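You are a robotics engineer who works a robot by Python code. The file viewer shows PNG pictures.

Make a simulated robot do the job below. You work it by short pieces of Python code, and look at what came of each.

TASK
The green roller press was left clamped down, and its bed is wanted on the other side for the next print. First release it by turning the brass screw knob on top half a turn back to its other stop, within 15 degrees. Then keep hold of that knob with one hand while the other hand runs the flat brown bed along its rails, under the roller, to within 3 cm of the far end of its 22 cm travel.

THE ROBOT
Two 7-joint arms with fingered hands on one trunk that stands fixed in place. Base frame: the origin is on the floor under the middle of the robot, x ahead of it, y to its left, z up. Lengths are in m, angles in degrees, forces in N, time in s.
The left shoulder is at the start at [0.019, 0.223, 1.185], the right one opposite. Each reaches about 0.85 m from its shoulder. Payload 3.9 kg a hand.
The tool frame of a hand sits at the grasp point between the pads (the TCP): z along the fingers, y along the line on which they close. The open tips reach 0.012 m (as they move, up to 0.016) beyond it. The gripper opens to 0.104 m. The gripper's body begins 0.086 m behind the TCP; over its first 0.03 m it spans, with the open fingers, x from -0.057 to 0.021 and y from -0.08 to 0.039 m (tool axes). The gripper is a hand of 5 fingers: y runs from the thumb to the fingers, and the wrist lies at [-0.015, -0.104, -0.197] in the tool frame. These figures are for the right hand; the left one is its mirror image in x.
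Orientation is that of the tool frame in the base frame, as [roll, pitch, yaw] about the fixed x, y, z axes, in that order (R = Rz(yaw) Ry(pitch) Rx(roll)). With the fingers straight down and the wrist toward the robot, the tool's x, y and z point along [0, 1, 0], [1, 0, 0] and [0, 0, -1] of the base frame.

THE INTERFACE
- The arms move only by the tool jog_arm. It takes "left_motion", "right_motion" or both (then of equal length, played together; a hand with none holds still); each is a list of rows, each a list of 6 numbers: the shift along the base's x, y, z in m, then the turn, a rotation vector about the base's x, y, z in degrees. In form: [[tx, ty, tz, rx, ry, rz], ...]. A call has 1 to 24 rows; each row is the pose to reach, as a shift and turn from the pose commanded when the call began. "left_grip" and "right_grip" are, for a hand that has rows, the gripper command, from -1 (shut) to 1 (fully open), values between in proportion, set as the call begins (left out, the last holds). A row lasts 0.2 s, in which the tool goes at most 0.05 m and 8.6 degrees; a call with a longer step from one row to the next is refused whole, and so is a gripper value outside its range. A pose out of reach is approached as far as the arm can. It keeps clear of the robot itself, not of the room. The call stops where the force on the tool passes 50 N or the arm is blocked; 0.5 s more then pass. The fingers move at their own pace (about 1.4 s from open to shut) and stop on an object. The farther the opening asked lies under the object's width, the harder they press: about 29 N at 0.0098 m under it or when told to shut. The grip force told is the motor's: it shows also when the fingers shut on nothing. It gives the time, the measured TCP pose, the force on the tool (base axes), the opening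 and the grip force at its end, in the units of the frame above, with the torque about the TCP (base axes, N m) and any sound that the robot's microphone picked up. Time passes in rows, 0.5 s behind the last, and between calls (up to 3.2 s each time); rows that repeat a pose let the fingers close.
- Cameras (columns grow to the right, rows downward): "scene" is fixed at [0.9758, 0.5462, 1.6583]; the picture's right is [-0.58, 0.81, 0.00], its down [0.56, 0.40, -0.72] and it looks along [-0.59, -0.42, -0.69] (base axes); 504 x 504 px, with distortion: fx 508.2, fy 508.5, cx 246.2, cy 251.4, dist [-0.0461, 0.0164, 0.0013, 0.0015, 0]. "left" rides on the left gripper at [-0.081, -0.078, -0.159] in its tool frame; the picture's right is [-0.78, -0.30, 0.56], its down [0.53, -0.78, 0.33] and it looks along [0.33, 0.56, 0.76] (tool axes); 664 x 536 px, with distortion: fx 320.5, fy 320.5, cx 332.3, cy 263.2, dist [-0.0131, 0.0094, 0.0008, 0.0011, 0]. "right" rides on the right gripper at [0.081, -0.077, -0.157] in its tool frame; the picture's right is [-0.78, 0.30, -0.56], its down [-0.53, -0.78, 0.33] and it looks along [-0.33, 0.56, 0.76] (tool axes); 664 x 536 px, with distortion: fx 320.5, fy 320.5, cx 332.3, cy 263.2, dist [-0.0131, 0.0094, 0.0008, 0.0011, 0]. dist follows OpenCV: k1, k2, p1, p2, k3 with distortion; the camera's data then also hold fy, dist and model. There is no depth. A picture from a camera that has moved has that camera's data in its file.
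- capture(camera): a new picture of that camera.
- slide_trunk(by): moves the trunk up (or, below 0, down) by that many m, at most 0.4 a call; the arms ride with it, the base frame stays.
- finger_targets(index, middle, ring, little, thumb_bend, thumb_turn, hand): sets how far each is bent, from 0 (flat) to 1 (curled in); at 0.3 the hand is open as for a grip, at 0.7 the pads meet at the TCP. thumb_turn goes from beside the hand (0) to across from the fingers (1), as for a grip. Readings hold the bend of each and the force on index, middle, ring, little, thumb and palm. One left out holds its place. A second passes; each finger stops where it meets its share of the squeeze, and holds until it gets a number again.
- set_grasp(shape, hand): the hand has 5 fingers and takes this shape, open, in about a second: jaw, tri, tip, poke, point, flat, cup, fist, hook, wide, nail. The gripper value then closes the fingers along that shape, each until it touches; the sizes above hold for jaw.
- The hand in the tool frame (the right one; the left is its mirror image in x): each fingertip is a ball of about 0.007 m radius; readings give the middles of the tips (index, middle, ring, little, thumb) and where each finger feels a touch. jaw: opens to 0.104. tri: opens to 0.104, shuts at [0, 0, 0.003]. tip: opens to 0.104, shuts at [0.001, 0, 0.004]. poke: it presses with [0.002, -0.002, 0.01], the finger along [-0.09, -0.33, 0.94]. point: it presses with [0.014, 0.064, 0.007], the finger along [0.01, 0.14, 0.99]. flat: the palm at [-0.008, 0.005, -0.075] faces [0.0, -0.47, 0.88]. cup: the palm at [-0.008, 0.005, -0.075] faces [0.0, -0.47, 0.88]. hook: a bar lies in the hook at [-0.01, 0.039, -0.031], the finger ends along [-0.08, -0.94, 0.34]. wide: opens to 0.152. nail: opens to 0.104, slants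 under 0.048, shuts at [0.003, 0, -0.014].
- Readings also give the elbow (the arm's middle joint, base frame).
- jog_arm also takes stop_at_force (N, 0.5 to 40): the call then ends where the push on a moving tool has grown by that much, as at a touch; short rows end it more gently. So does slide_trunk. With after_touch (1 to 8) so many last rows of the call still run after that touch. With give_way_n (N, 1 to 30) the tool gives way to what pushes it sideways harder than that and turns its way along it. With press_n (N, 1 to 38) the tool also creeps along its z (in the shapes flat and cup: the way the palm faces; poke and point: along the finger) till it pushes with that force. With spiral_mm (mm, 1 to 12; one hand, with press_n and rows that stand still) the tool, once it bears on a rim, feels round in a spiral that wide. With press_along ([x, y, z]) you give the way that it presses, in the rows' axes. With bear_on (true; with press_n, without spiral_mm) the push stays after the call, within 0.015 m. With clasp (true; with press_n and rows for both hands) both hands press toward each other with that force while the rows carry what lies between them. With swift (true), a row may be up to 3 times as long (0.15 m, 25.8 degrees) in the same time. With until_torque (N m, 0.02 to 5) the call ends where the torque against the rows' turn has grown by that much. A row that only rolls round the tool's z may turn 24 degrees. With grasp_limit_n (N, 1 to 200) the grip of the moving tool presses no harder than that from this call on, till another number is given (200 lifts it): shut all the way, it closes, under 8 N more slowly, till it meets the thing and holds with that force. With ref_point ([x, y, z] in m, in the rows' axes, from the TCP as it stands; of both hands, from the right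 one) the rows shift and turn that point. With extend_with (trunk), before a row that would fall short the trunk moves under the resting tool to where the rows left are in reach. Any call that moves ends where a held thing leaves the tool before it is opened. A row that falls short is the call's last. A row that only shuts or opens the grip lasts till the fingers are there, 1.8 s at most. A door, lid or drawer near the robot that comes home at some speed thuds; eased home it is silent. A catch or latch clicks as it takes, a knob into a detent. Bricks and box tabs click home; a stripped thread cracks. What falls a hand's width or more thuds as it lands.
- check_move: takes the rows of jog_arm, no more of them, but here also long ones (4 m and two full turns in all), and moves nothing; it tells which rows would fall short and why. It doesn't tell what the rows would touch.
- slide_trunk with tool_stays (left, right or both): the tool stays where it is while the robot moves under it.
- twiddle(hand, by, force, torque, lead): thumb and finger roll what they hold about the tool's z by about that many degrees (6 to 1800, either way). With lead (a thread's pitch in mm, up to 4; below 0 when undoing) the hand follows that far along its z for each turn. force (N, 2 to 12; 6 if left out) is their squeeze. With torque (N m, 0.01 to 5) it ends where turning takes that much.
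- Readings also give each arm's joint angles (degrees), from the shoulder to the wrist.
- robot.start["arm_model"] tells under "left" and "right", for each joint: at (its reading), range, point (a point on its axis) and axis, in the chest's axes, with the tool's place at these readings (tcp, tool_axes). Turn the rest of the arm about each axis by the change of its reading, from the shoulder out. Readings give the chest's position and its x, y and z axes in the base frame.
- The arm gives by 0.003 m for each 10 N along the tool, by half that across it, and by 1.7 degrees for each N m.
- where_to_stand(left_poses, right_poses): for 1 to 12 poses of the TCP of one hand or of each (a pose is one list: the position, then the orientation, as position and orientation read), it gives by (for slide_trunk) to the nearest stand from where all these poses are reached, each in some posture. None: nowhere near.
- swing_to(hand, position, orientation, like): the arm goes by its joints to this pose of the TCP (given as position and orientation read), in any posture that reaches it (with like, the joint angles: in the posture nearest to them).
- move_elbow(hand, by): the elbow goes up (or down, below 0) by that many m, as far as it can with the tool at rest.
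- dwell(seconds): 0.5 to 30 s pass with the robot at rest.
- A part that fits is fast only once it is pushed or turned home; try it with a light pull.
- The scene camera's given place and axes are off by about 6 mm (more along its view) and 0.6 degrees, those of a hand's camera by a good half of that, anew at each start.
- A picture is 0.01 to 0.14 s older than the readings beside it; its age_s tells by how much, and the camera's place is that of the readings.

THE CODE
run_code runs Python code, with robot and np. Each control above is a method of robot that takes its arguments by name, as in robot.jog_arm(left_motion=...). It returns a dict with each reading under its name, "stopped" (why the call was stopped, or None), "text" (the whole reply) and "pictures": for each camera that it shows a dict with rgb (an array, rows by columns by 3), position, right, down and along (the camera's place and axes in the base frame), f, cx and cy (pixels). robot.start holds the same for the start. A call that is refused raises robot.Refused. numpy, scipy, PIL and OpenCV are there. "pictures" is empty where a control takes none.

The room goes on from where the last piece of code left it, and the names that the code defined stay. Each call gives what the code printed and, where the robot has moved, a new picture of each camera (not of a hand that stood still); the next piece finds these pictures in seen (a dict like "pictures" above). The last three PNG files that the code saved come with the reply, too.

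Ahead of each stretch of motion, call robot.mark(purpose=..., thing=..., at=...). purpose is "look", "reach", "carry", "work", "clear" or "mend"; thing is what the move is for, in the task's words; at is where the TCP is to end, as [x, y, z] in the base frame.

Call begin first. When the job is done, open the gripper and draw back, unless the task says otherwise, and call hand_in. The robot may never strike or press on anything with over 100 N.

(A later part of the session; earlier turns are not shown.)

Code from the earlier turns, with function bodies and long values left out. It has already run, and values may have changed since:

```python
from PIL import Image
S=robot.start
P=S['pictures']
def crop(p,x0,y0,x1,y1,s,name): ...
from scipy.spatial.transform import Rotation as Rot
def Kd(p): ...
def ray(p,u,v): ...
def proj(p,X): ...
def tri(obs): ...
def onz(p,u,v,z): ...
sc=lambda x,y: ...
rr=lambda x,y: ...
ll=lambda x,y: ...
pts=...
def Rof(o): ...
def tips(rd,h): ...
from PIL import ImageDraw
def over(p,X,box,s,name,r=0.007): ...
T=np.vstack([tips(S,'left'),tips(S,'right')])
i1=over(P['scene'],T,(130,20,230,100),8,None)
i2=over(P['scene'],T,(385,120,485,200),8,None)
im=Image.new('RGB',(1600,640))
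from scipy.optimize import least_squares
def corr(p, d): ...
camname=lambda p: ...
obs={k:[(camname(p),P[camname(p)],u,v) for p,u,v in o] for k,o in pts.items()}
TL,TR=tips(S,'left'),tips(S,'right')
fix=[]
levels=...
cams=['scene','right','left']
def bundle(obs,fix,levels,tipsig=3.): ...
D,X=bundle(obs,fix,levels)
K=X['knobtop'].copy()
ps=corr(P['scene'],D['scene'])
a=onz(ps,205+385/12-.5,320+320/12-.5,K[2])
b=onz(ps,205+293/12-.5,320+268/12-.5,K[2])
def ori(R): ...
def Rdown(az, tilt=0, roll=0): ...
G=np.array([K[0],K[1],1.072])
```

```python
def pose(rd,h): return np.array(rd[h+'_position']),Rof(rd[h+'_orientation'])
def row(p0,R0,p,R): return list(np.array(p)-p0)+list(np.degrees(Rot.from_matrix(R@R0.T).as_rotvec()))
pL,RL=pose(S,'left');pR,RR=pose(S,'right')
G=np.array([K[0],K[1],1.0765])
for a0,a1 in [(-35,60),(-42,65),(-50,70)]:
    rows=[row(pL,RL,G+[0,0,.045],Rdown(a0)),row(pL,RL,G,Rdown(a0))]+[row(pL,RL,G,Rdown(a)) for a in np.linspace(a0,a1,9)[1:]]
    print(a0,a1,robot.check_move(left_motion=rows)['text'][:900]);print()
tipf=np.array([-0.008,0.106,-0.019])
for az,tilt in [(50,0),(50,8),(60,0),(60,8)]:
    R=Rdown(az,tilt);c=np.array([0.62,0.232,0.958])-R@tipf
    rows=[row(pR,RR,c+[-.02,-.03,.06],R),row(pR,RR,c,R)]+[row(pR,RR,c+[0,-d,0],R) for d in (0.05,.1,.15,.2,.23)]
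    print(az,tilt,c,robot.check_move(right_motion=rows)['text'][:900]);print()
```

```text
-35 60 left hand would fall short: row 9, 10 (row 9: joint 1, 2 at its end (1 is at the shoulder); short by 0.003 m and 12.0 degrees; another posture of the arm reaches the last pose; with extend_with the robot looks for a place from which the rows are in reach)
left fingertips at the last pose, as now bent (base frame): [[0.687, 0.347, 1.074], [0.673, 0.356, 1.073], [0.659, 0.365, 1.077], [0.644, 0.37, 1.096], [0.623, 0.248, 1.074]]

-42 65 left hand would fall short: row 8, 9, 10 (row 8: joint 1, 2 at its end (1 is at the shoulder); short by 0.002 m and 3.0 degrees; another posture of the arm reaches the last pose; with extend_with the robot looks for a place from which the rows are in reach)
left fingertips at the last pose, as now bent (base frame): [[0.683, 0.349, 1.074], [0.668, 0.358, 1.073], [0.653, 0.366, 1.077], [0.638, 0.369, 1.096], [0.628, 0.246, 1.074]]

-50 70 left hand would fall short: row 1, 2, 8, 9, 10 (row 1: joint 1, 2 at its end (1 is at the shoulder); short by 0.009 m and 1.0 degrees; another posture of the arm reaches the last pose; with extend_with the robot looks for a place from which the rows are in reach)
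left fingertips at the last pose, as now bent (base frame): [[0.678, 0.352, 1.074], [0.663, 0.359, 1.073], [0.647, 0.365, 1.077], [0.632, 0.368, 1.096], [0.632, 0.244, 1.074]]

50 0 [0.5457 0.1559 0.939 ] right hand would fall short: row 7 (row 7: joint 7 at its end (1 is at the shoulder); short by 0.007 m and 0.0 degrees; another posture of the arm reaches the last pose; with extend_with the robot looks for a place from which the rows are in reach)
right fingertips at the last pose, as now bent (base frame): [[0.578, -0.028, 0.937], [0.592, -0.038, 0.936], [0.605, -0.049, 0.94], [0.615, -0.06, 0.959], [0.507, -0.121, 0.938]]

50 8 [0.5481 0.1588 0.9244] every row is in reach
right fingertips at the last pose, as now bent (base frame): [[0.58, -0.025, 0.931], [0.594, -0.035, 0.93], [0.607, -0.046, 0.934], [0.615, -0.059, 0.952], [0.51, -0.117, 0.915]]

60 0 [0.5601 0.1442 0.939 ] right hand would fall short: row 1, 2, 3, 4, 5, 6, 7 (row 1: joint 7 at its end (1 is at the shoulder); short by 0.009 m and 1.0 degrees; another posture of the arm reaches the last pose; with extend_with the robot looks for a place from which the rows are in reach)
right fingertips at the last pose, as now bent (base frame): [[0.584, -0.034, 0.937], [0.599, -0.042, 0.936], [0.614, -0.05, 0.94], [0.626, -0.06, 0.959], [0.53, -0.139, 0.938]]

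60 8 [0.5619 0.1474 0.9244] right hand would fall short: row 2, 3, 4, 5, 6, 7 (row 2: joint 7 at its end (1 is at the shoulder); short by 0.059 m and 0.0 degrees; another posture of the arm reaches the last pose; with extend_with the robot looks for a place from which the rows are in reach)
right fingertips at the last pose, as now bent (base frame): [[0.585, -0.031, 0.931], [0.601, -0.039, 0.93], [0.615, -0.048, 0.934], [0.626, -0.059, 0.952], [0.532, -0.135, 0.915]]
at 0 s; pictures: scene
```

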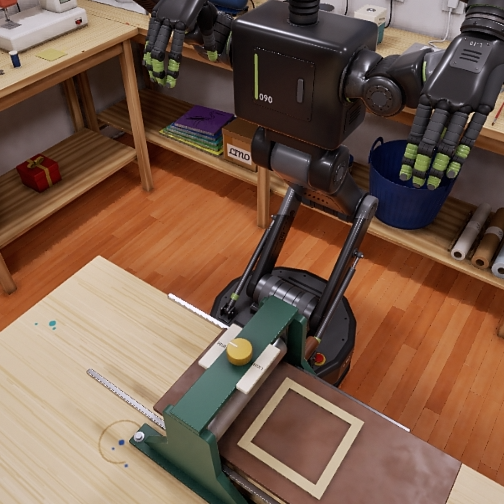

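```python
AM=S['arm_model']
Cp=np.array(S['chest position']);CA=np.array(S['chest axes']).T
def fk(h,q,Cp=Cp,CA=CA,full=False):
    m=AM[h];R=np.eye(3);t=np.zeros(3);pts_=[]
    for i in range(7):
        a=np.array(m['axis'][i]);a=a/np.linalg.norm(a);p=np.array(m['point'][i])
        pts_.append(Cp+CA@(R@p+t))
        Ri=Rot.from_rotvec(a*np.radians(q[i]-m['at'][i])).as_matrix()
        t=R@(p-Ri@p)+t;R=R@Ri
    pos=Cp+CA@(R@np.array(m['tcp'])+t);Rt=CA@R@np.array(m['tool_axes']).T
    return (pos,Rt,np.array(pts_)) if full else (pos,Rt)
for h in ['left','right']:
    p,R,pp=fk(h,S[h+'_joint angles'],full=True);print(p,ori(R),pp[3],S[h+'_elbow'])
def ik(h,p,R,q0,w=1e-5,**kw):
    rg=np.array(AM[h]['range'])
    def f(q):
        a,B=fk(h,q,**kw)
        return np.concatenate([a-p,0.2*Rot.from_matrix(B@R.T).as_rotvec(),w*(q-q0)])
    s=least_squares(f,np.clip(q0,rg[:,0]+1.1,rg[:,1]-1.1),bounds=(rg[:,0]+1,rg[:,1]-1))
    return s.x,np.linalg.norm(s.fun[:6])
rng=np.random.default_rng(0)
def sols(h,p,R,n=25):
    rg=np.array(AM[h]['range']);out=[]
    for i in range(n):
        q,e=ik(h,p,R,rng.uniform(rg[:,0],rg[:,1]),w=1e-7)
        if e<1e-3: out.append(q)
    return sorted(out,key=lambda q:(q[5]>0,q[0]))
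np.set_printoptions(precision=3,suppress=True,linewidth=170)
for az in [-45,10,60]:
    print('az',az)
    for q in sols('left',G,Rdown(az),16): print(np.round(q),fk('left',q,full=True)[2][3])
```

```text
[0.4113 0.4185 1.3091] [np.float64(-179.99867579459678), np.float64(-0.10640380557635433), np.float64(90.06555920378523)] [0.0556 0.5032 1.352 ] [0.0539, 0.5035, 1.352]
[ 0.3691 -0.0027  1.2944] [np.float64(-179.90875396827565), np.float64(-0.021036678803876552), np.float64(90.12750343011163)] [ 0.246  -0.3083  1.407 ] [0.2427, -0.3084, 1.4091]
az -45
[ 80.  25. -23.  44.  58. -92. -41.] [0.317 0.356 1.143]
[ 86.  32. -48.  44.  80. -83. -38.] [0.304 0.385 1.169]
[112.  -3. 121.  44. -88. -80. -85.] [0.331 0.226 1.288]
[ 119.    4.  146.   44. -113.  -70.  -83.] [0.318 0.257 1.318]
[  80.   24.  -20.   44. -125.   93.  138.] [0.319 0.351 1.141]
[  85.   31.  -44.   44. -103.   85.  142.] [0.306 0.381 1.164]
[100.  37. -89.  44. -67.  70. 140.] [0.29  0.404 1.225]
[108.  -4. 110.  44. 103.  85.  96.] [0.337 0.217 1.27 ]
[ 119.   29. -146.   44.  -13.   58.  124.] [0.288 0.371 1.303]
az 10
[-65. 141.  64.  70.  86. -58.  44.] [0.268 0.414 1.283]
[-63. 142.  61.  70.  88. -57.  44.] [0.267 0.411 1.29 ]
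[-57. 146.  47.  70.  97. -50.  44.] [0.264 0.396 1.32 ]
[ 68.  16. -11.  70.  14. -98.  11.] [0.316 0.312 1.077]
[ 70.  23. -22.  70.  25. -95.  18.] [0.31  0.344 1.091]
[ 85.  38. -59.  70.  53. -82.  35.] [0.289 0.41  1.162]
[  77.   32.  -42.   70. -139.   89. -151.] [0.298 0.388 1.127]
[120. -20. 125.  70.  79.  47. 141.] [0.301 0.126 1.323]
[127. -13. 142.  70.  60.  37. 147.] [0.29  0.16  1.359]
[128. -12. 145.  70.  56.  36. 148.] [0.288 0.167 1.365]
az 60
[  83.   20.  -49.   56.   21. -108.   71.] [0.33  0.323 1.152]
[  86.   22.  -57.   56.   28. -106.   75.] [0.328 0.333 1.167]
[  93.   25.  -72.   56.   42. -102.   80.] [0.324 0.346 1.196]
[101.  26. -91.  56.  58. -96.  86.] [0.318 0.351 1.234]
[ 109.   25. -108.   56.   71.  -89.   89.] [0.313 0.346 1.268]
[ 113.   24. -117.   56.   79.  -85.   90.] [0.31  0.339 1.286]
[  76.  -12.   23.   56.  123.   96. -144.] [0.335 0.162 1.116]
[ 116.   22. -126.   56.  -94.   81.  -89.] [0.307 0.33  1.302]
[ 122.   16. -145.   56.  -77.   72.  -90.] [0.302 0.301 1.333]
[ 123.  -16.  146.   56.    7.   51. -123.] [0.3   0.141 1.334]
at 0 s; pictures: none, as the robot has not moved
```

```python
H=G+[0,0,.05]
qL,e=ik('left',H,Rdown(-38),np.array([95,33,-70,45,90,-78,-33.]));print(np.round(qL),e)
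q0=np.array(S['left_joint angles'])
for s in np.linspace(0,1,11):
    p,R,pp=fk('left',q0+s*(qL-q0),full=True);print(round(s,1),p,np.round(ori(R)),pp[3])
q=qL
for az in range(-45,71,10):
    q,e=ik('left',G,Rdown(az),q);print(az,np.round(q),round(e,4),fk('left',q,full=True)[2][3])
for az,tilt in [(45,0),(45,8),(55,5)]:
    R=Rdown(az,tilt);c=np.array([0.62,0.232,0.958])-R@tipf
    print(az,tilt)
    q=np.array(S['right_joint angles'])
    for s in np.linspace(0,1,6)[1:]:
        Rs=Rot.from_rotvec(s*Rot.from_matrix(R@RR.T).as_rotvec()).as_matrix()@RR
        q,e=ik('right',pR+s*(c-pR),Rs,q)
    print('  follow',np.round(q),round(e,4),fk('right',q,full=True)[2][3])
    for d in (.08,.16,.23): q,e=ik('right',c+[0,-d,0],R,q)
    print('  end',np.round(q),round(e,4),fk('right',q,full=True)[2][3])
    for q in sols('right',c,R,12): print('     ',np.round(q),fk('right',q,full=True)[2][3])
```

```text
[ 97.  35. -67.  46.  92. -79. -28.] 3.0623468893531207e-07
0.0 [0.411 0.419 1.309] [-180.   -0.   90.] [0.056 0.503 1.352]
0.1 [0.397 0.496 1.29 ] [178.   6.  95.] [0.03  0.526 1.311]
0.2 [0.389 0.552 1.25 ] [177.  13.  98.] [0.02  0.542 1.263]
0.3 [0.396 0.582 1.197] [177.  19.  98.] [0.027 0.55  1.216]
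0.4 [0.419 0.585 1.142] [177.  24.  96.] [0.051 0.55  1.174]
0.5 [0.456 0.562 1.096] [177.  27.  91.] [0.087 0.541 1.143]
0.6 [0.501 0.519 1.065] [177.  28.  84.] [0.133 0.525 1.126]
0.7 [0.548 0.464 1.054] [176.  25.  76.] [0.182 0.502 1.126]
0.8 [0.59  0.404 1.061] [176.  20.  67.] [0.228 0.473 1.143]
0.9 [0.625 0.348 1.086] [177.  11.  59.] [0.268 0.437 1.175]
1.0 [0.652 0.3   1.127] [-180.    0.   52.] [0.295 0.397 1.219]
-45 [ 92.  35. -66.  44.  95. -77. -38.] 0.0 [0.297 0.398 1.194]
-35 [ 91.  39. -68.  53.  90. -73. -23.] 0.0 [0.287 0.413 1.19 ]
-25 [ 91.  41. -70.  59.  84. -70.  -8.] 0.0 [0.28  0.423 1.19 ]
-15 [ 92.  42. -72.  64.  78. -70.   6.] 0.0 [0.276 0.427 1.192]
-5 [ 93.  42. -74.  67.  71. -71.  20.] 0.0 [0.276 0.428 1.194]
5 [ 93.  41. -75.  69.  66. -74.  33.] 0.0 [0.279 0.424 1.197]
15 [ 94.  40. -77.  70.  61. -78.  45.] 0.0 [0.284 0.417 1.2  ]
25 [ 95.  38. -78.  69.  57. -82.  55.] 0.0 [0.291 0.407 1.203]
35 [ 95.  35. -79.  67.  54. -87.  64.] 0.0 [0.299 0.394 1.207]
45 [ 96.  32. -80.  64.  52. -92.  73.] 0.0 [0.308 0.378 1.21 ]
55 [ 96.  28. -81.  59.  50. -97.  80.] 0.0 [0.317 0.36  1.213]
65 [  97.   24.  -81.   53.   49. -101.   86.] 0.0 [0.325 0.338 1.215]
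45 0
  follow [  91.   -2.  -99.   66. -105.   48. -149.] 0.0 [ 0.346 -0.192  1.179]
  end [  93.   35. -100.   93. -101.   45. -162.] 0.0 [ 0.3   -0.393  1.187]
      [ 59. -13. -44.  66.  29. -78.   6.] [ 0.292 -0.135  1.024]
      [ 69.  -5. -63.  66.  46. -70.  17.] [ 0.323 -0.174  1.068]
      [  97.   -3. -108.   66.   83.  -42.   33.] [ 0.345 -0.185  1.208]
      [  99.   -4. -111.   66.  -95.   41. -147.] [ 0.344 -0.183  1.216]
      [ 102.   -5. -116.   66.  -90.   37. -146.] [ 0.341 -0.175  1.232]
45 8
  follow [  91.    1. -104.   73. -117.   39. -136.] 0.0 [ 0.348 -0.211  1.175]
  end [  95.   37. -109.   96. -109.   30. -153.] 0.0 [ 0.293 -0.405  1.194]
      [ 59.  -5. -55.  73.  34. -66.  14.] [ 0.299 -0.179  1.018]
      [ 60.  -4. -57.  73.  36. -65.  16.] [ 0.303 -0.184  1.023]
      [ 61.  -3. -59.  73.  37. -64.  17.] [ 0.306 -0.187  1.028]
      [ 86.   2. -96.  73.  59. -44.  40.] [ 0.346 -0.215  1.148]
      [ 101.   -3. -120.   73.   71.  -27.   53.] [ 0.343 -0.188  1.23 ]
55 5
  follow [  87.    2.  -96.   66. -101.   41. -167.] 0.0 [ 0.347 -0.217  1.157]
  end [ 104.   34. -120.   93.  -90.   24. -171.] 0.0168 [ 0.298 -0.391  1.233]
      [ 50. -20. -23.  66.  21. -78. -20.] [ 0.261 -0.105  0.997]
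      [ 109.   -8. -136.   66.  134.  -16.   -2.] [ 0.331 -0.161  1.268]
      [  54.  -14.  -34.   66. -150.   75.  167.] [ 0.279 -0.134  1.004]
      [  83.    3.  -89.   66. -106.   45. -168.] [ 0.344 -0.218  1.137]
      [  94.    1. -108.   66.  -90.   34. -165.] [ 0.348 -0.209  1.193]
      [ 103.   -4. -124.   66.  -71.   23. -169.] [ 0.341 -0.186  1.239]
      [ 111.  -10. -139.   66.  -36.   14.  171.] [ 0.328 -0.153  1.275]
      [ 113.  -12. -144.   66.  -20.   13.  159.] [ 0.322 -0.142  1.282]
at 0 s; pictures: none, as the robot has not moved
```

```python
for H in [np.array([0.62,0.315,1.19]),np.array([0.635,0.305,1.17])]:
    qL,e=ik('left',H,Rdown(-36),np.array([105,35,-80,45,95,-70,-30.]));print(np.round(qL),e)
    for s in np.linspace(0,1,11):
        p,R,pp=fk('left',q0+s*(qL-q0),full=True)
        tp=p+np.array(S['left_fingertips'])@R.T
        print(round(s,1),p,np.round(ori(R)),pp[3],'lowest tip',tp[tp[:,2].argmin()])
```

```text
[108.  40. -78.  51. 101. -81. -23.] 5.991725742590722e-07
0.0 [0.411 0.419 1.309] [-180.   -0.   90.] [0.056 0.503 1.352] lowest tip [0.47  0.43  1.305]
0.1 [0.393 0.492 1.292] [178.   6.  95.] [0.028 0.525 1.313] lowest tip [0.335 0.486 1.287]
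0.2 [0.384 0.543 1.254] [177.  13.  98.] [0.016 0.54  1.268] lowest tip [0.326 0.534 1.249]
0.3 [0.389 0.569 1.207] [177.  20.  98.] [0.022 0.549 1.223] lowest tip [0.445 0.604 1.199]
0.4 [0.412 0.568 1.159] [178.  25.  95.] [0.045 0.55  1.184] lowest tip [0.47  0.599 1.149]
0.5 [0.448 0.544 1.122] [177.  28.  89.] [0.081 0.544 1.157] lowest tip [0.508 0.569 1.111]
0.6 [0.49  0.502 1.101] [177.  29.  82.] [0.125 0.531 1.146] lowest tip [0.554 0.519 1.09 ]
0.7 [0.533 0.451 1.099] [176.  26.  74.] [0.172 0.511 1.151] lowest tip [0.598 0.46  1.09 ]
0.8 [0.57  0.398 1.114] [176.  20.  66.] [0.216 0.486 1.174] lowest tip [0.636 0.398 1.107]
0.9 [0.599 0.351 1.144] [177.  12.  59.] [0.25  0.455 1.213] lowest tip [0.548 0.38  1.139]
1.0 [0.62  0.315 1.19 ] [-180.    0.   54.] [0.27  0.42  1.262] lowest tip [0.674 0.289 1.186]
[106.  38. -79.  49. 100. -78. -24.] 4.300069137797834e-07
0.0 [0.411 0.419 1.309] [-180.   -0.   90.] [0.056 0.503 1.352] lowest tip [0.47  0.43  1.305]
0.1 [0.395 0.494 1.29 ] [178.   7.  95.] [0.028 0.526 1.312] lowest tip [0.336 0.487 1.285]
0.2 [0.386 0.546 1.251] [177.  14.  98.] [0.017 0.541 1.266] lowest tip [0.328 0.536 1.245]
0.3 [0.393 0.572 1.2  ] [177.  21.  98.] [0.024 0.549 1.22 ] lowest tip [0.449 0.607 1.192]
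0.4 [0.417 0.57  1.15 ] [178.  26.  95.] [0.048 0.55  1.18 ] lowest tip [0.475 0.602 1.139]
0.5 [0.455 0.544 1.11 ] [178.  29.  90.] [0.085 0.543 1.152] lowest tip [0.515 0.57  1.098]
0.6 [0.499 0.501 1.086] [177.  30.  83.] [0.131 0.529 1.14 ] lowest tip [0.562 0.518 1.075]
0.7 [0.543 0.447 1.081] [176.  27.  74.] [0.179 0.507 1.145] lowest tip [0.608 0.456 1.072]
0.8 [0.581 0.391 1.095] [176.  21.  66.] [0.223 0.48  1.167] lowest tip [0.647 0.392 1.088]
0.9 [0.612 0.342 1.124] [178.  12.  59.] [0.258 0.447 1.205] lowest tip [0.561 0.371 1.119]
1.0 [0.635 0.305 1.17 ] [-180.    0.   54.] [0.28  0.411 1.254] lowest tip [0.689 0.279 1.166]
at 0 s; pictures: none, as the robot has not moved
```

```python
H=np.array([0.62,0.315,1.19])
qL,e=ik('left',H,Rdown(-36),np.array([105,35,-80,45,95,-70,-30.]))
robot.mark(purpose="reach",thing="brass screw knob",at=[float(x) for x in G])
r=robot.set_grasp(shape='tri',hand='left')
r=robot.swing_to(hand='left',position=[float(x) for x in H],orientation=[float(x) for x in ori(Rdown(-36))],like=[float(x) for x in qL])
print(r['text'])
```

```text
t: 5.7
left_position: [0.6202, 0.3156, 1.1906]
left_orientation: [179.8, 0.0, 54.2]
left_wrist_force: [-0.6, -0.3, -0.4]
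left_moment: [-0.01, -0.01, -0.02]
left_width: 0.1021
left_gripper_force: 0.0
left_shape: tri
left_bend: [0.31, 0.3, 0.95, 0.96, 0.3, 0.97]
left_finger forces: [0.1, 0.0, 0.0, 0.0, 0.0, 0.0]
left_fingertips: [[-0.0094, 0.0579, 0.0034], [0.0085, 0.0587, 0.0039], [0.0251, -0.007, -0.0554], [0.0367, -0.008, -0.0615], [0.0002, -0.0591, 0.0013]]
left_joint angles: [108.9, 40.8, -80.2, 51.7, 101.8, -80.1, -22.4]
left_elbow: [0.2669, 0.4206, 1.264]
right_position: [0.3708, -0.0017, 1.2942]
right_orientation: [-179.9, 0.1, 90.1]
right_wrist_force: [0.7, 0.0, 0.1]
right_moment: [0.0, 0.01, 0.0]
right_width: 0.1037
right_gripper_force: 0.1
right_shape: jaw
right_bend: [0.3, 0.3, 0.3, 0.3, 0.3, 0.97]
right_finger forces: [0.0, 0.1, 0.0, 0.0, 0.1, 0.0]
right_fingertips: [[0.0061, 0.0574, 0.003], [-0.0106, 0.0591, 0.0046], [-0.0281, 0.0589, -0.0002], [-0.043, 0.0574, -0.0193], [0.0, -0.0589, 0.0021]]
right_joint angles: [135.8, 18.4, -80.8, 98.1, -81.6, 100.2, -99.1]
right_elbow: [0.2427, -0.3084, 1.4091]
trunk travel left (down, up): [-0.3, 0.091]
chest position: [-0.0183, 0.0012, 1.1856]
chest axes: [[0.9994, -0.0001, -0.0333], [0.0, 1.0, -0.0012], [0.0333, 0.0012, 0.9994]]
at 6 s; pictures: scene, left
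```

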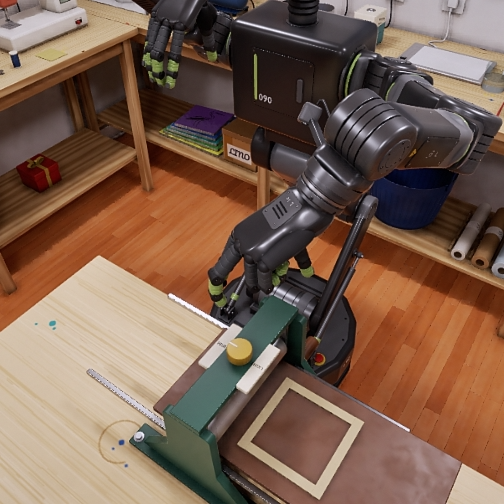

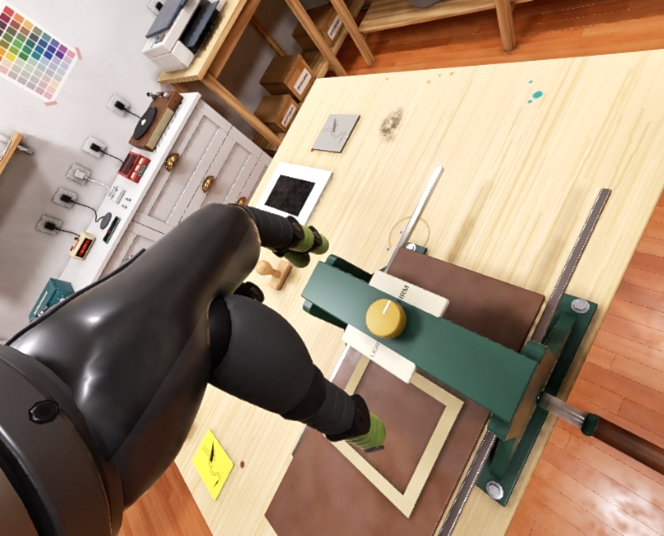

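```python
rdA=r;L1=seen['left'];S1=seen['scene']
pl=corr(L1,D['left'])
names=list(X);XX=np.array([X[k] for k in names])
over(pl,XX,(290,150,630,520),3.5,'a.png',r=0.001)
over(pl,XX,(335,260,455,390),9,'b.png',r=0.0005)
over(corr(S1,D['scene']),tips(r,'left'),(190,230,330,380),7,'c.png')
for k,uv in zip(names,proj(pl,XX)): print(k,uv)
```

```text
knobtop [381.283 318.884]
bridge near-left [508.151 423.665]
bridge near-right [535.788 365.368]
bridge far-left [300.303 296.664]
bridge far-right [318.785 262.071]
bed right far [400.254 247.286]
bed right near [543.743 298.029]
frame far left [321.52  434.543]
frame near left [407.269 518.47 ]
rail near left [414.816 598.415]
rail near right [606.484 190.229]
rail far right [439.752 167.233]
bolt far right [410.302 248.044]
bolt near right [579.572 306.921]
crank end [681.136 473.669]
crank elbow [587.828 423.062]
crank hub [588.869 426.686]
axle [540.278 400.081]
bed left near [368.231 671.901]
table corner [738.071  41.341]
blue dot [406.929 236.512]
teal dot [537.781  94.378]
bed left far [264.603 517.05 ]
frame far right [367.431 343.291]
frame near right [464.507 403.589]
at 6 s; pictures: a.png, b.png, c.png
```

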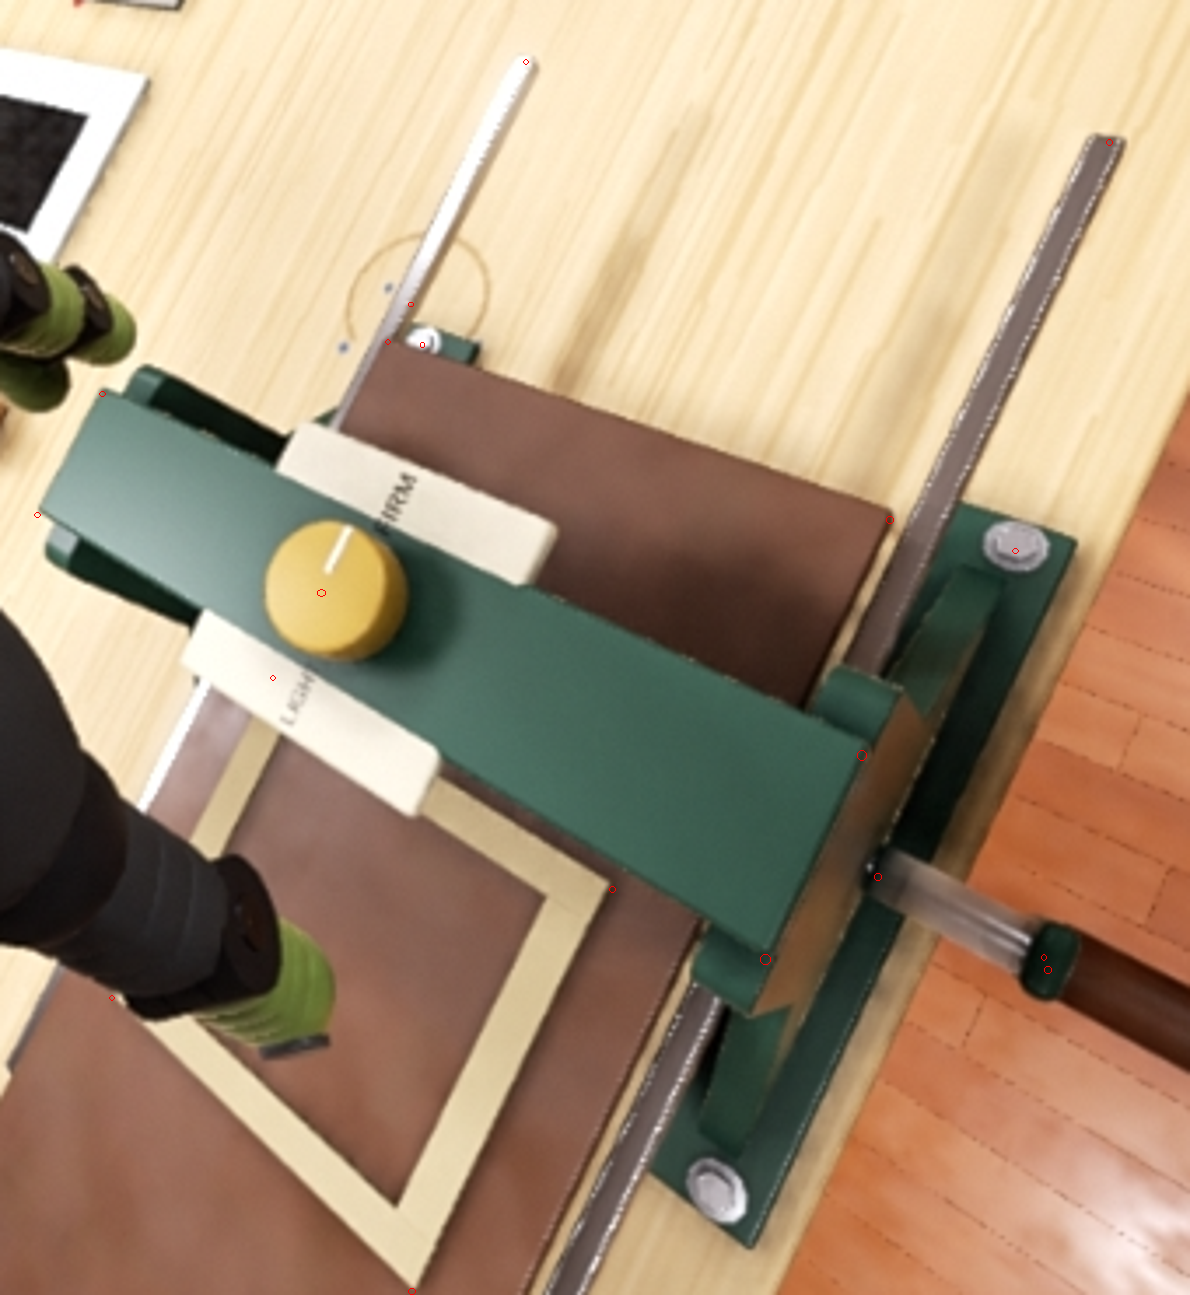

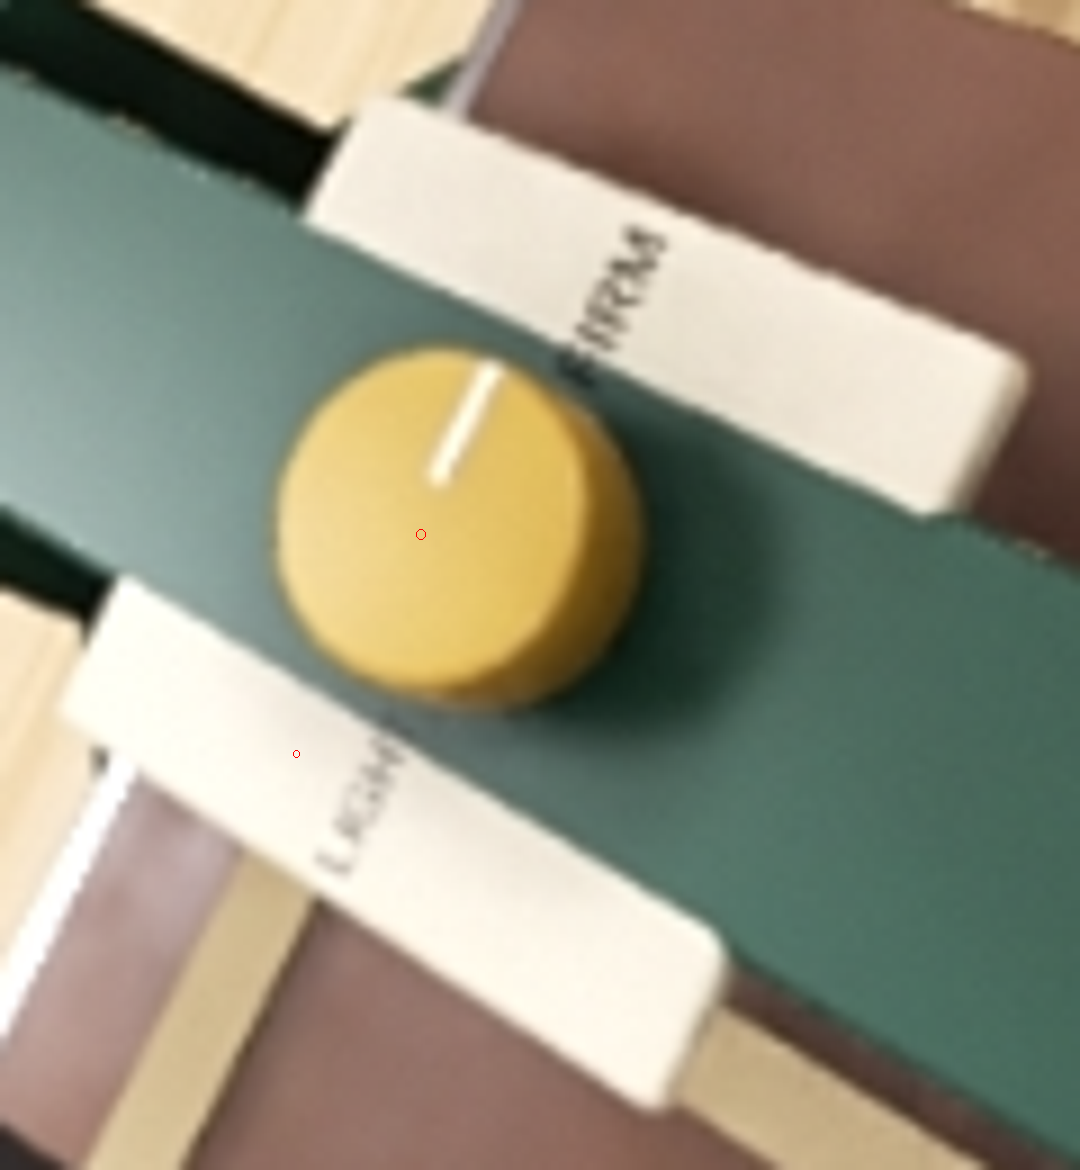

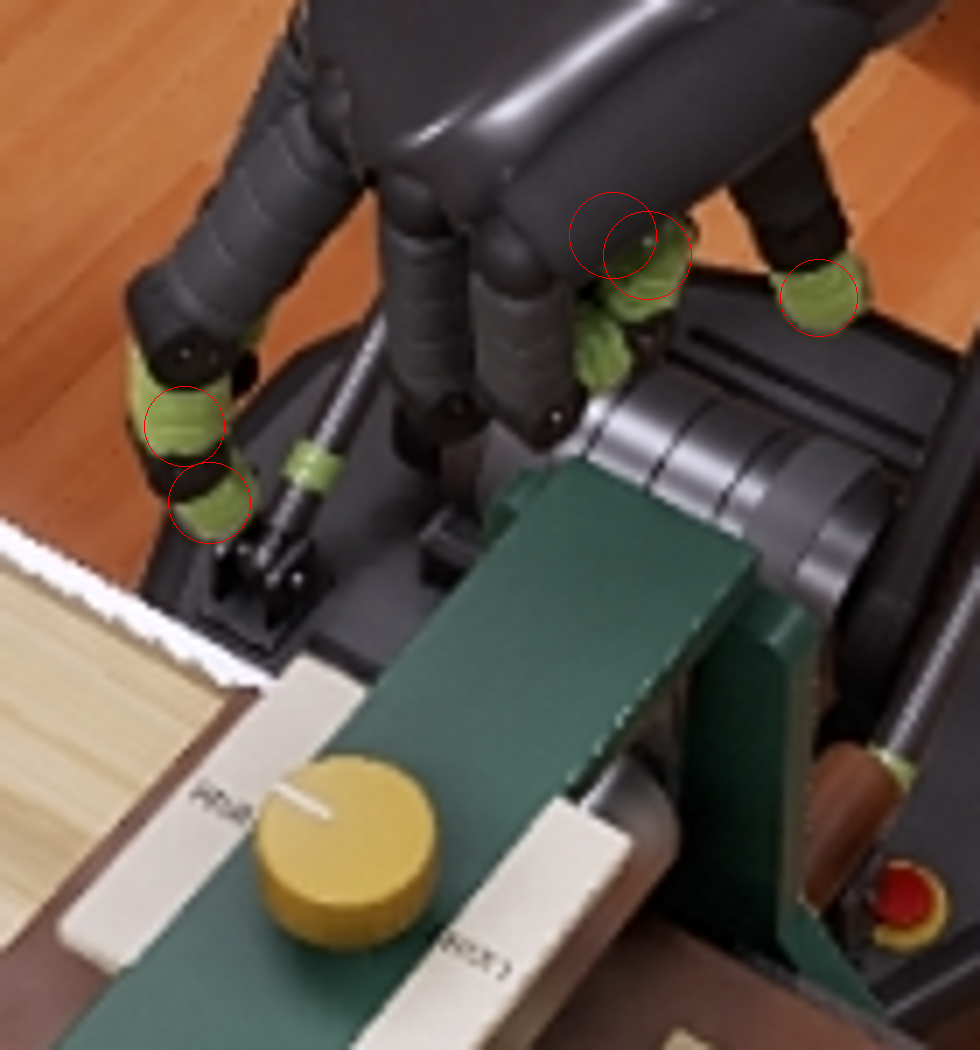

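```python
l1=lambda x,y:('left',L1,290+x/3.5-.5,150+y/3.5-.5)
obs['knobtop'].append(('left',L1,335+431/9-.5,260+520/9-.5))
for k,xy in {'bridge far-left':(39,512),'bridge far-right':(105,389),'bridge near-right':(871,750),'bridge near-left':(771,956),'bed right near':(892,513),'bed right far':(385,340),'frame near left':(417,1289),'frame near right':(611,881),'bolt near right':(1016,546),'bolt far right':(423,342),'rail near right':(1107,138),'rail far right':(528,59)}.items(): obs[k].append(l1(*xy))
obs['teal dot'].append(('left',L1,537.3,94.7))
obs['bed left far'].append(('left',L1,264.5,514.5))
TL1=tips(r,'left')
fix.append(('scene',S1,190+212/7-.5,230+503/7-.5,TL1[0]));fix.append(('scene',S1,190+820/7-.5,230+297/7-.5,TL1[4]))
D,X=bundle(obs,fix,levels)
K=X['knobtop'].copy()
```

```text
cost 28.591043938456345
scene [-0.     0.004  0.001] [-0.079 -0.085  0.656]
right [ 0.001  0.001 -0.012] [0.249 0.144 0.339]
left [ 0.001 -0.002  0.002] [-0.131  0.407 -0.21 ]
knobtop [0.652 0.299 1.077] [0.001 0.001 0.002] [0.1 0.2 0.2 0.2]
bridge near-left [0.532 0.322 1.059] [0.001 0.001 0.002] [0.6 0.4 0.4 0.3]
bridge near-right [0.532 0.275 1.059] [0.001 0.001 0.002] [0.1 0.5 0.7 0.4]
bridge far-left [0.772 0.323 1.059] [0.002 0.001 0.002] [0.5 0.3 0.3 0.1]
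bridge far-right [0.771 0.275 1.059] [0.002 0.001 0.002] [0.1 0.1 0.2 0.3]
bed right far [0.744 0.201 0.95 ] [0.002 0.001 0.002] [0.2 0.4 0.8 0.8]
bed right near [0.56  0.201 0.95 ] [0.001 0.001 0.002] [0.4 0.2 0.4]
frame far left [0.718 0.475 0.955] [0.002 0.002 0.002] [0.6 0.6 0.2]
frame near left [0.584 0.474 0.955] [0.002 0.001 0.002] [0.5 0.2 0.2]
rail near left [0.55  0.534 0.94 ] [0.002 0.002 0.002] [0.5 0.7]
rail near right [0.552 0.062 0.939] [0.001 0.001 0.002] [0.2 0.5 0.2]
rail far right [0.752 0.062 0.939] [0.002 0.002 0.002] [0.8 0.8 0.8 0.2]
bolt far right [0.77  0.179 0.876] [0.002 0.001 0.003] [0.2 1.2 0.4 0.1]
bolt near right [0.533 0.18  0.876] [0.001 0.001 0.003] [0.1 0.1 0.1]
crank end [0.401 0.299 0.807] [0.001 0.001 0.005] [0.4 0.6]
crank elbow [0.481 0.298 0.806] [0.002 0.001 0.005] [0.4 0.5]
crank hub [0.486 0.299 0.934] [0.001 0.001 0.003] [0.2 0.2]
axle [0.527 0.299 0.927] [0.002 0.001 0.003] [0.1 0.1]
bed left near [0.559 0.613 0.95 ] [0.002 0.002 0.002] [0.1 0.2]
table corner [ 0.509 -0.195  0.865] [0.002 0.003 0.003] [0.8 0.7]
blue dot [0.792 0.159 0.866] [0.002 0.002 0.003] [0.4 0.3 0.4]
teal dot [ 0.697 -0.127  0.865] [0.002 0.002 0.003] [0.7 0.1 0.4]
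bed left far [0.743 0.614 0.95 ] [0.003 0.002 0.002] [0.9 0.3]
frame far right [0.719 0.341 0.955] [0.002 0.002 0.002] [0.]
frame near right [0.584 0.339 0.955] [0.001 0.001 0.002] [0.6 0.3]
at 6 s; pictures: none, as the robot has not moved
```

```python
robot.mark(purpose="reach",thing="flat brown bed",at=[0.53,0.14,0.98])
r=robot.set_grasp(shape='flat',hand='right')
for k in ['right_fingertips','right_bend','right_position','left_position','left_orientation']: print(k,r[k])
FT=np.array(r['right_fingertips'])
for az,tilt in [(45,0),(45,6),(45,12)]:
    R=Rdown(az,tilt);c=np.array([0.62,0.232,0.957])-R@FT[1]
    print(az,tilt,c);print(c+FT@R.T);print('wrist',c+R@[-.015,-.104,-.197],'cam',c+R@[.081,-.077,-.157])
    pR,RR=pose(r,'right')
    rows=[row(pR,RR,c+[-.02,-.02,.06],R),row(pR,RR,c,R)]+[row(pR,RR,c+[0,-d,0],R) for d in (0.05,.1,.15,.2,.24)]
    print(robot.check_move(right_motion=rows)['text'][:200])
```

```text
right_fingertips [[0.0101, 0.0926, -0.0204], [-0.0099, 0.1015, -0.0143], [-0.032, 0.0947, -0.0203], [-0.054, 0.0729, -0.0327], [0.0493, 0.0511, -0.0441]]
right_bend [0.02, 0.04, 0.03, 0.03, 0.32, 0.12]
right_position [0.3709, -0.0016, 1.2942]
left_position [0.6202, 0.3158, 1.1906]
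left_orientation [179.8, 0.0, 54.2]
45 0 [0.541 0.167 0.943]
[[0.6   0.24  0.963]
 [0.62  0.232 0.957]
 [0.631 0.212 0.963]
 [0.631 0.181 0.975]
 [0.543 0.238 0.987]]
wrist [0.478 0.083 1.14 ] cam [0.43 0.17 1.1 ]
every row is in reach
right fingertips at the last pose, as now bent (base frame): [[0.597, 0.0, 0.963], [0.617, -0.009, 0.957], [0.628, -0.029, 0.963], [0.629, -0.06, 0.976], [0.54, -0.002, 0.987]]
45 6 [0.543 0.169 0.932]
[[0.599 0.239 0.962]
 [0.62  0.232 0.957]
 [0.63  0.211 0.962]
 [0.63  0.179 0.972]
 [0.54  0.236 0.981]]
wrist [0.466 0.07  1.117] cam [0.42 0.16 1.08]
every row is in reach
right fingertips at the last pose, as now bent (base frame): [[0.597, 0.0, 0.962], [0.618, -0.009, 0.957], [0.628, -0.03, 0.962], [0.628, -0.061, 0.973], [0.538, -0.004, 0.982]]
45 12 [0.545 0.171 0.922]
[[0.599 0.239 0.961]
 [0.62  0.232 0.957]
 [0.63  0.211 0.961]
 [0.629 0.178 0.969]
 [0.539 0.235 0.976]]
wrist [0.455 0.059 1.093] cam [0.411 0.152 1.059]
every row is in reach
right fingertips at the last pose, as now bent (base frame): [[0.596, 0.0, 0.961], [0.618, -0.009, 0.957], [0.627, -0.03, 0.961], [0.627, -0.062, 0.97], [0.537, -0.006, 0.976]]
at 7 s; pictures: scene, right
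```

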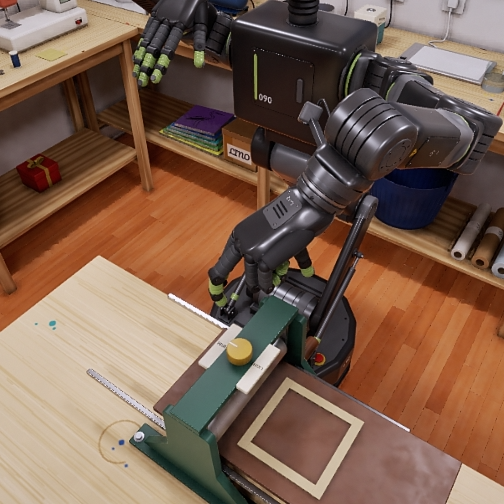

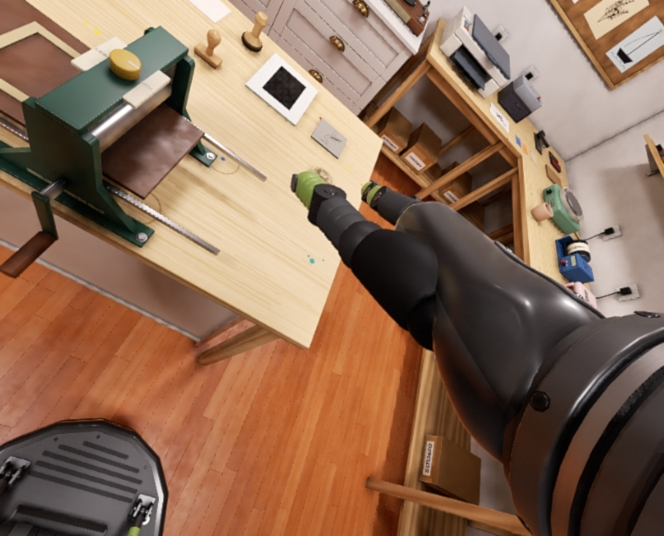

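```python
def onx(p,u,v,x):
    o,r_=ray(p,u,v);return o+r_*(x-o[0])/r_[0]
pr=corr(P['right'],D['right'])
for xy in [(372,590),(385,760),(520,925),(318,545)]: print(xy,onx(pr,xy[0]/4-.5,xy[1]/4-.5,0.532))
pl=corr(L1,D['left'])
for xy in [(385,95),(1025,365),(65,705),(655,1108)]: print('label',onz(pl,335+xy[0]/9-.5,260+xy[1]/9-.5,1.059))
for az,tilt,bx in [(42,4,0.645),(45,5,0.645),(42,4,0.635)]:
    R=Rdown(az,tilt);c=np.array([bx,0.229,0.957])-R@FT[1]
    print(az,tilt,c);print(c+FT@R.T);w=c+R@[-.015,-.104,-.197];print('wrist',w,np.linalg.norm(w-[0.02,-0.223,1.185]),'cam',c+R@[.081,-.077,-.157])
    rows=[row(pR,RR,c+[-.02,-.03,.05],R),row(pR,RR,c,R),row(pR,RR,c-[0,0,.012],R)]+[row(pR,RR,c+[0,-d,-.01],R) for d in (0.05,.1,.15,.2,.24)]
    print(robot.check_move(right_motion=rows)['text'][:200])
```

```text
(372, 590) [0.532 0.26  1.042]
(385, 760) [0.532 0.256 0.943]
(520, 925) [0.532 0.2   0.872]
(318, 545) [0.532 0.276 1.047]
label [0.691 0.258 1.059]
label [0.611 0.258 1.059]
label [0.692 0.338 1.059]
label [0.611 0.339 1.059]
42 4 [0.564 0.169 0.936]
[[0.625 0.238 0.962]
 [0.645 0.229 0.957]
 [0.654 0.208 0.963]
 [0.652 0.176 0.973]
 [0.566 0.238 0.983]]
wrist [0.487 0.08  1.125] 0.5593169533077874 cam [0.444 0.171 1.087]
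every row is in reach
right fingertips at the last pose, as now bent (base frame): [[0.622, -0.002, 0.953], [0.643, -0.012, 0.947], [0.652, -0.033, 0.953], [0.65, -0.064, 0.964], [0.564, -0.003, 0.974
45 5 [0.567 0.165 0.934]
[[0.624 0.236 0.962]
 [0.645 0.229 0.957]
 [0.655 0.208 0.962]
 [0.655 0.177 0.973]
 [0.566 0.234 0.982]]
wrist [0.493 0.069 1.121] 0.5593824238582811 cam [0.446 0.159 1.084]
every row is in reach
right fingertips at the last pose, as now bent (base frame): [[0.622, -0.003, 0.952], [0.643, -0.012, 0.947], [0.653, -0.033, 0.952], [0.653, -0.064, 0.963], [0.564, -0.007, 0.97
42 4 [0.554 0.169 0.936]
[[0.615 0.238 0.962]
 [0.635 0.229 0.957]
 [0.644 0.208 0.963]
 [0.642 0.176 0.973]
 [0.556 0.238 0.983]]
wrist [0.477 0.08  1.125] 0.5510022761163613 cam [0.434 0.171 1.087]
every row is in reach
right fingertips at the last pose, as now bent (base frame): [[0.612, -0.002, 0.953], [0.633, -0.012, 0.947], [0.642, -0.033, 0.953], [0.64, -0.064, 0.964], [0.554, -0.003, 0.974
at 7 s; pictures: scene
```

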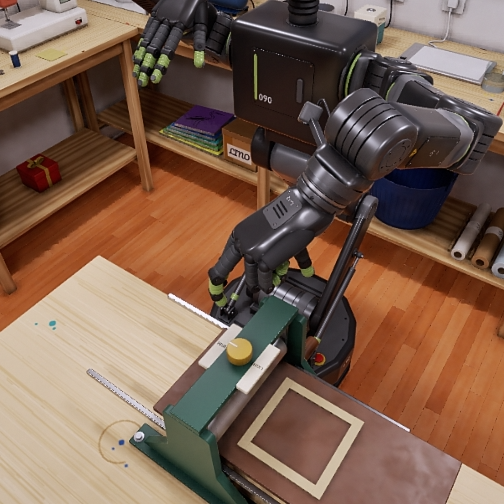

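```python
def sm(s): return s*s*(3-2*s)
def slerp(R0,R1,s): return Rot.from_rotvec(s*Rot.from_matrix(R1@R0.T).as_rotvec()).as_matrix()@R0
def show(r,hs=('left','right')):
    print('t',r['t'],'stopped',r['stopped'])
    for h in hs:
        for k in ['position','orientation','wrist_force','moment','width','gripper_force','finger forces','fingertips','joint angles']: print(' ',h,k,r[h+'_'+k])
    for l in r['text'].split('\n'):
        if not l.startswith(('left_','right_','t:','chest','trunk')): print(' >',l)
G=np.array([0.6517,0.2990,1.0768])
RB=Rdown(45,5);cB=np.array([0.65,0.234,0.957])-RB@FT[1]
hov=cB+[-.015,-.025,.04]
pL,RL=pose(r,'left');pR,RR=pose(r,'right')
n=14;lm=[];rm=[]
for i in range(1,n+1):
    s=sm(i/n);sx=sm(min(1,i/(n*0.7)))
    p=pL+(G-pL)*[sx,sx,s]
    lm.append(row(pL,RL,p,slerp(RL,Rdown(-38),sx)))
    sx=sm(min(1,i/(n*0.9)))
    rm.append(row(pR,RR,pR+(hov-pR)*[sx,sx,s],slerp(RR,RB,sx)))
chk=robot.check_move(left_motion=[lm[-1]]+[row(pL,RL,G,Rdown(a)) for a in (-20,0,20,40,55,62)])['text'];print(chk[:200])
chk2=robot.check_move(left_motion=lm,right_motion=rm)['text'];print(chk2[:200])
if chk.startswith('every') and chk2.startswith('every'):
    robot.mark(purpose="reach",thing="brass screw knob",at=[float(x) for x in G])
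    r=robot.jog_arm(left_motion=lm,right_motion=rm,left_grip=0.15)
    show(r)
```

```text
every row is in reach
left fingertips at the last pose, as now bent (base frame): [[0.687, 0.345, 1.073], [0.671, 0.354, 1.072], [0.626, 0.304, 1.131], [0.616, 0.308, 1.138], [0.623, 0.245, 1.074]]
every row is in reach
left fingertips at the last pose, as now bent (base frame): [[0.692, 0.255, 1.073], [0.703, 0.269, 1.072], [0.662, 0.322, 1.131], [0.668, 0.331, 1.138], [0.604, 0.335, 1.074]]
ri
t 10.7 stopped None
  left position [0.6519, 0.2984, 1.077]
  left orientation [-179.7, 0.0, 51.7]
  left wrist_force [0.3, -0.2, -0.2]
  left moment [0.01, -0.03, -0.01]
  left width 0.0601
  left gripper_force 0.0
  left finger forces [0.0, 0.0, 0.1, 0.0, 0.0, 0.1]
  left fingertips [[-0.0093, 0.0373, 0.0038], [0.0095, 0.0372, 0.0042], [0.0251, -0.007, -0.0554], [0.0363, -0.0094, -0.0615], [0.0002, -0.0368, 0.0021]]
  left joint angles [96.2, 39.3, -79.6, 52.0, 100.5, -69.5, -27.2]
  right position [0.5547, 0.1451, 0.9732]
  right orientation [174.9, -0.2, 135.0]
  right wrist_force [-1.1, 0.3, -0.2]
  right moment [0.0, -0.03, 0.01]
  right width 0.0002
  right gripper_force 0.1
  right finger forces [0.0, 0.0, 0.0, 0.0, 0.0, 0.0]
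  right fingertips [[0.0103, 0.0942, -0.0215], [-0.0114, 0.1055, -0.0206], [-0.0329, 0.097, -0.0238], [-0.0556, 0.074, -0.0341], [0.0405, 0.0574, -0.0463]]
  right joint angles [92.4, 4.0, -95.9, 72.2, -108.7, 46.6, -147.5]
 > left joints allow a turn about the tool's z of: [20.0, -130.0]
 > right joints allow a turn about the tool's z of: [80.0, -10.0]
at 11 s; pictures: scene, right, left
```

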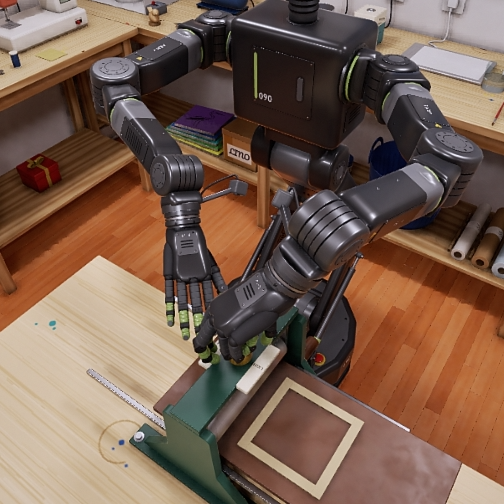

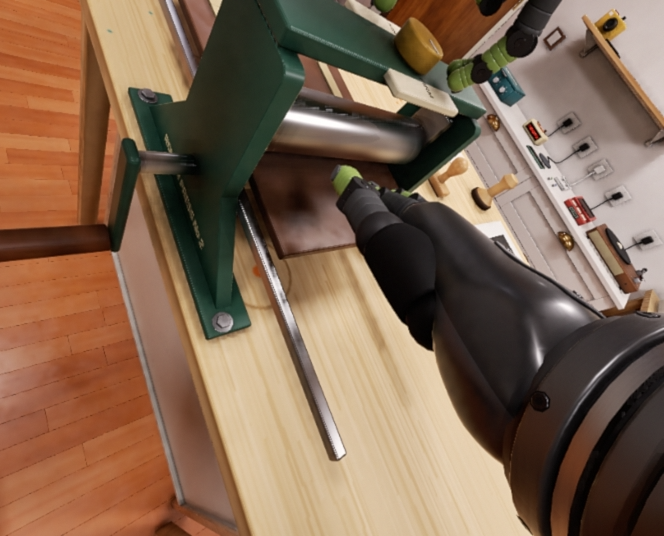

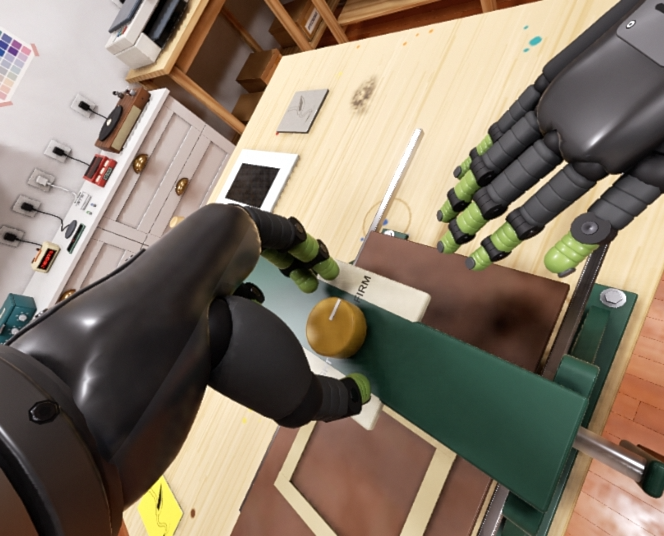

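```python
rdB=r;L2=seen['left'];R2=seen['right']
th=np.linspace(0,2*np.pi,24,endpoint=False)
ring=lambda c,z,rad=0.0178:np.stack([c[0]+rad*np.cos(th),c[1]+rad*np.sin(th),0*th+z],1)
XX=np.vstack([ring(K,K[2]),K,np.array([X[k] for k in X if 'bridge' in k or 'bed' in k])])
over(corr(L2,D['left']),XX,(280,240,410,410),7,'a.png',r=0.0002)
over(corr(R2,D['right']),np.vstack([XX,tips(r,'left')]),(340,0,520,140),7,'b.png',r=0.0003)
```

```text
at 11 s; pictures: a.png, b.png
```

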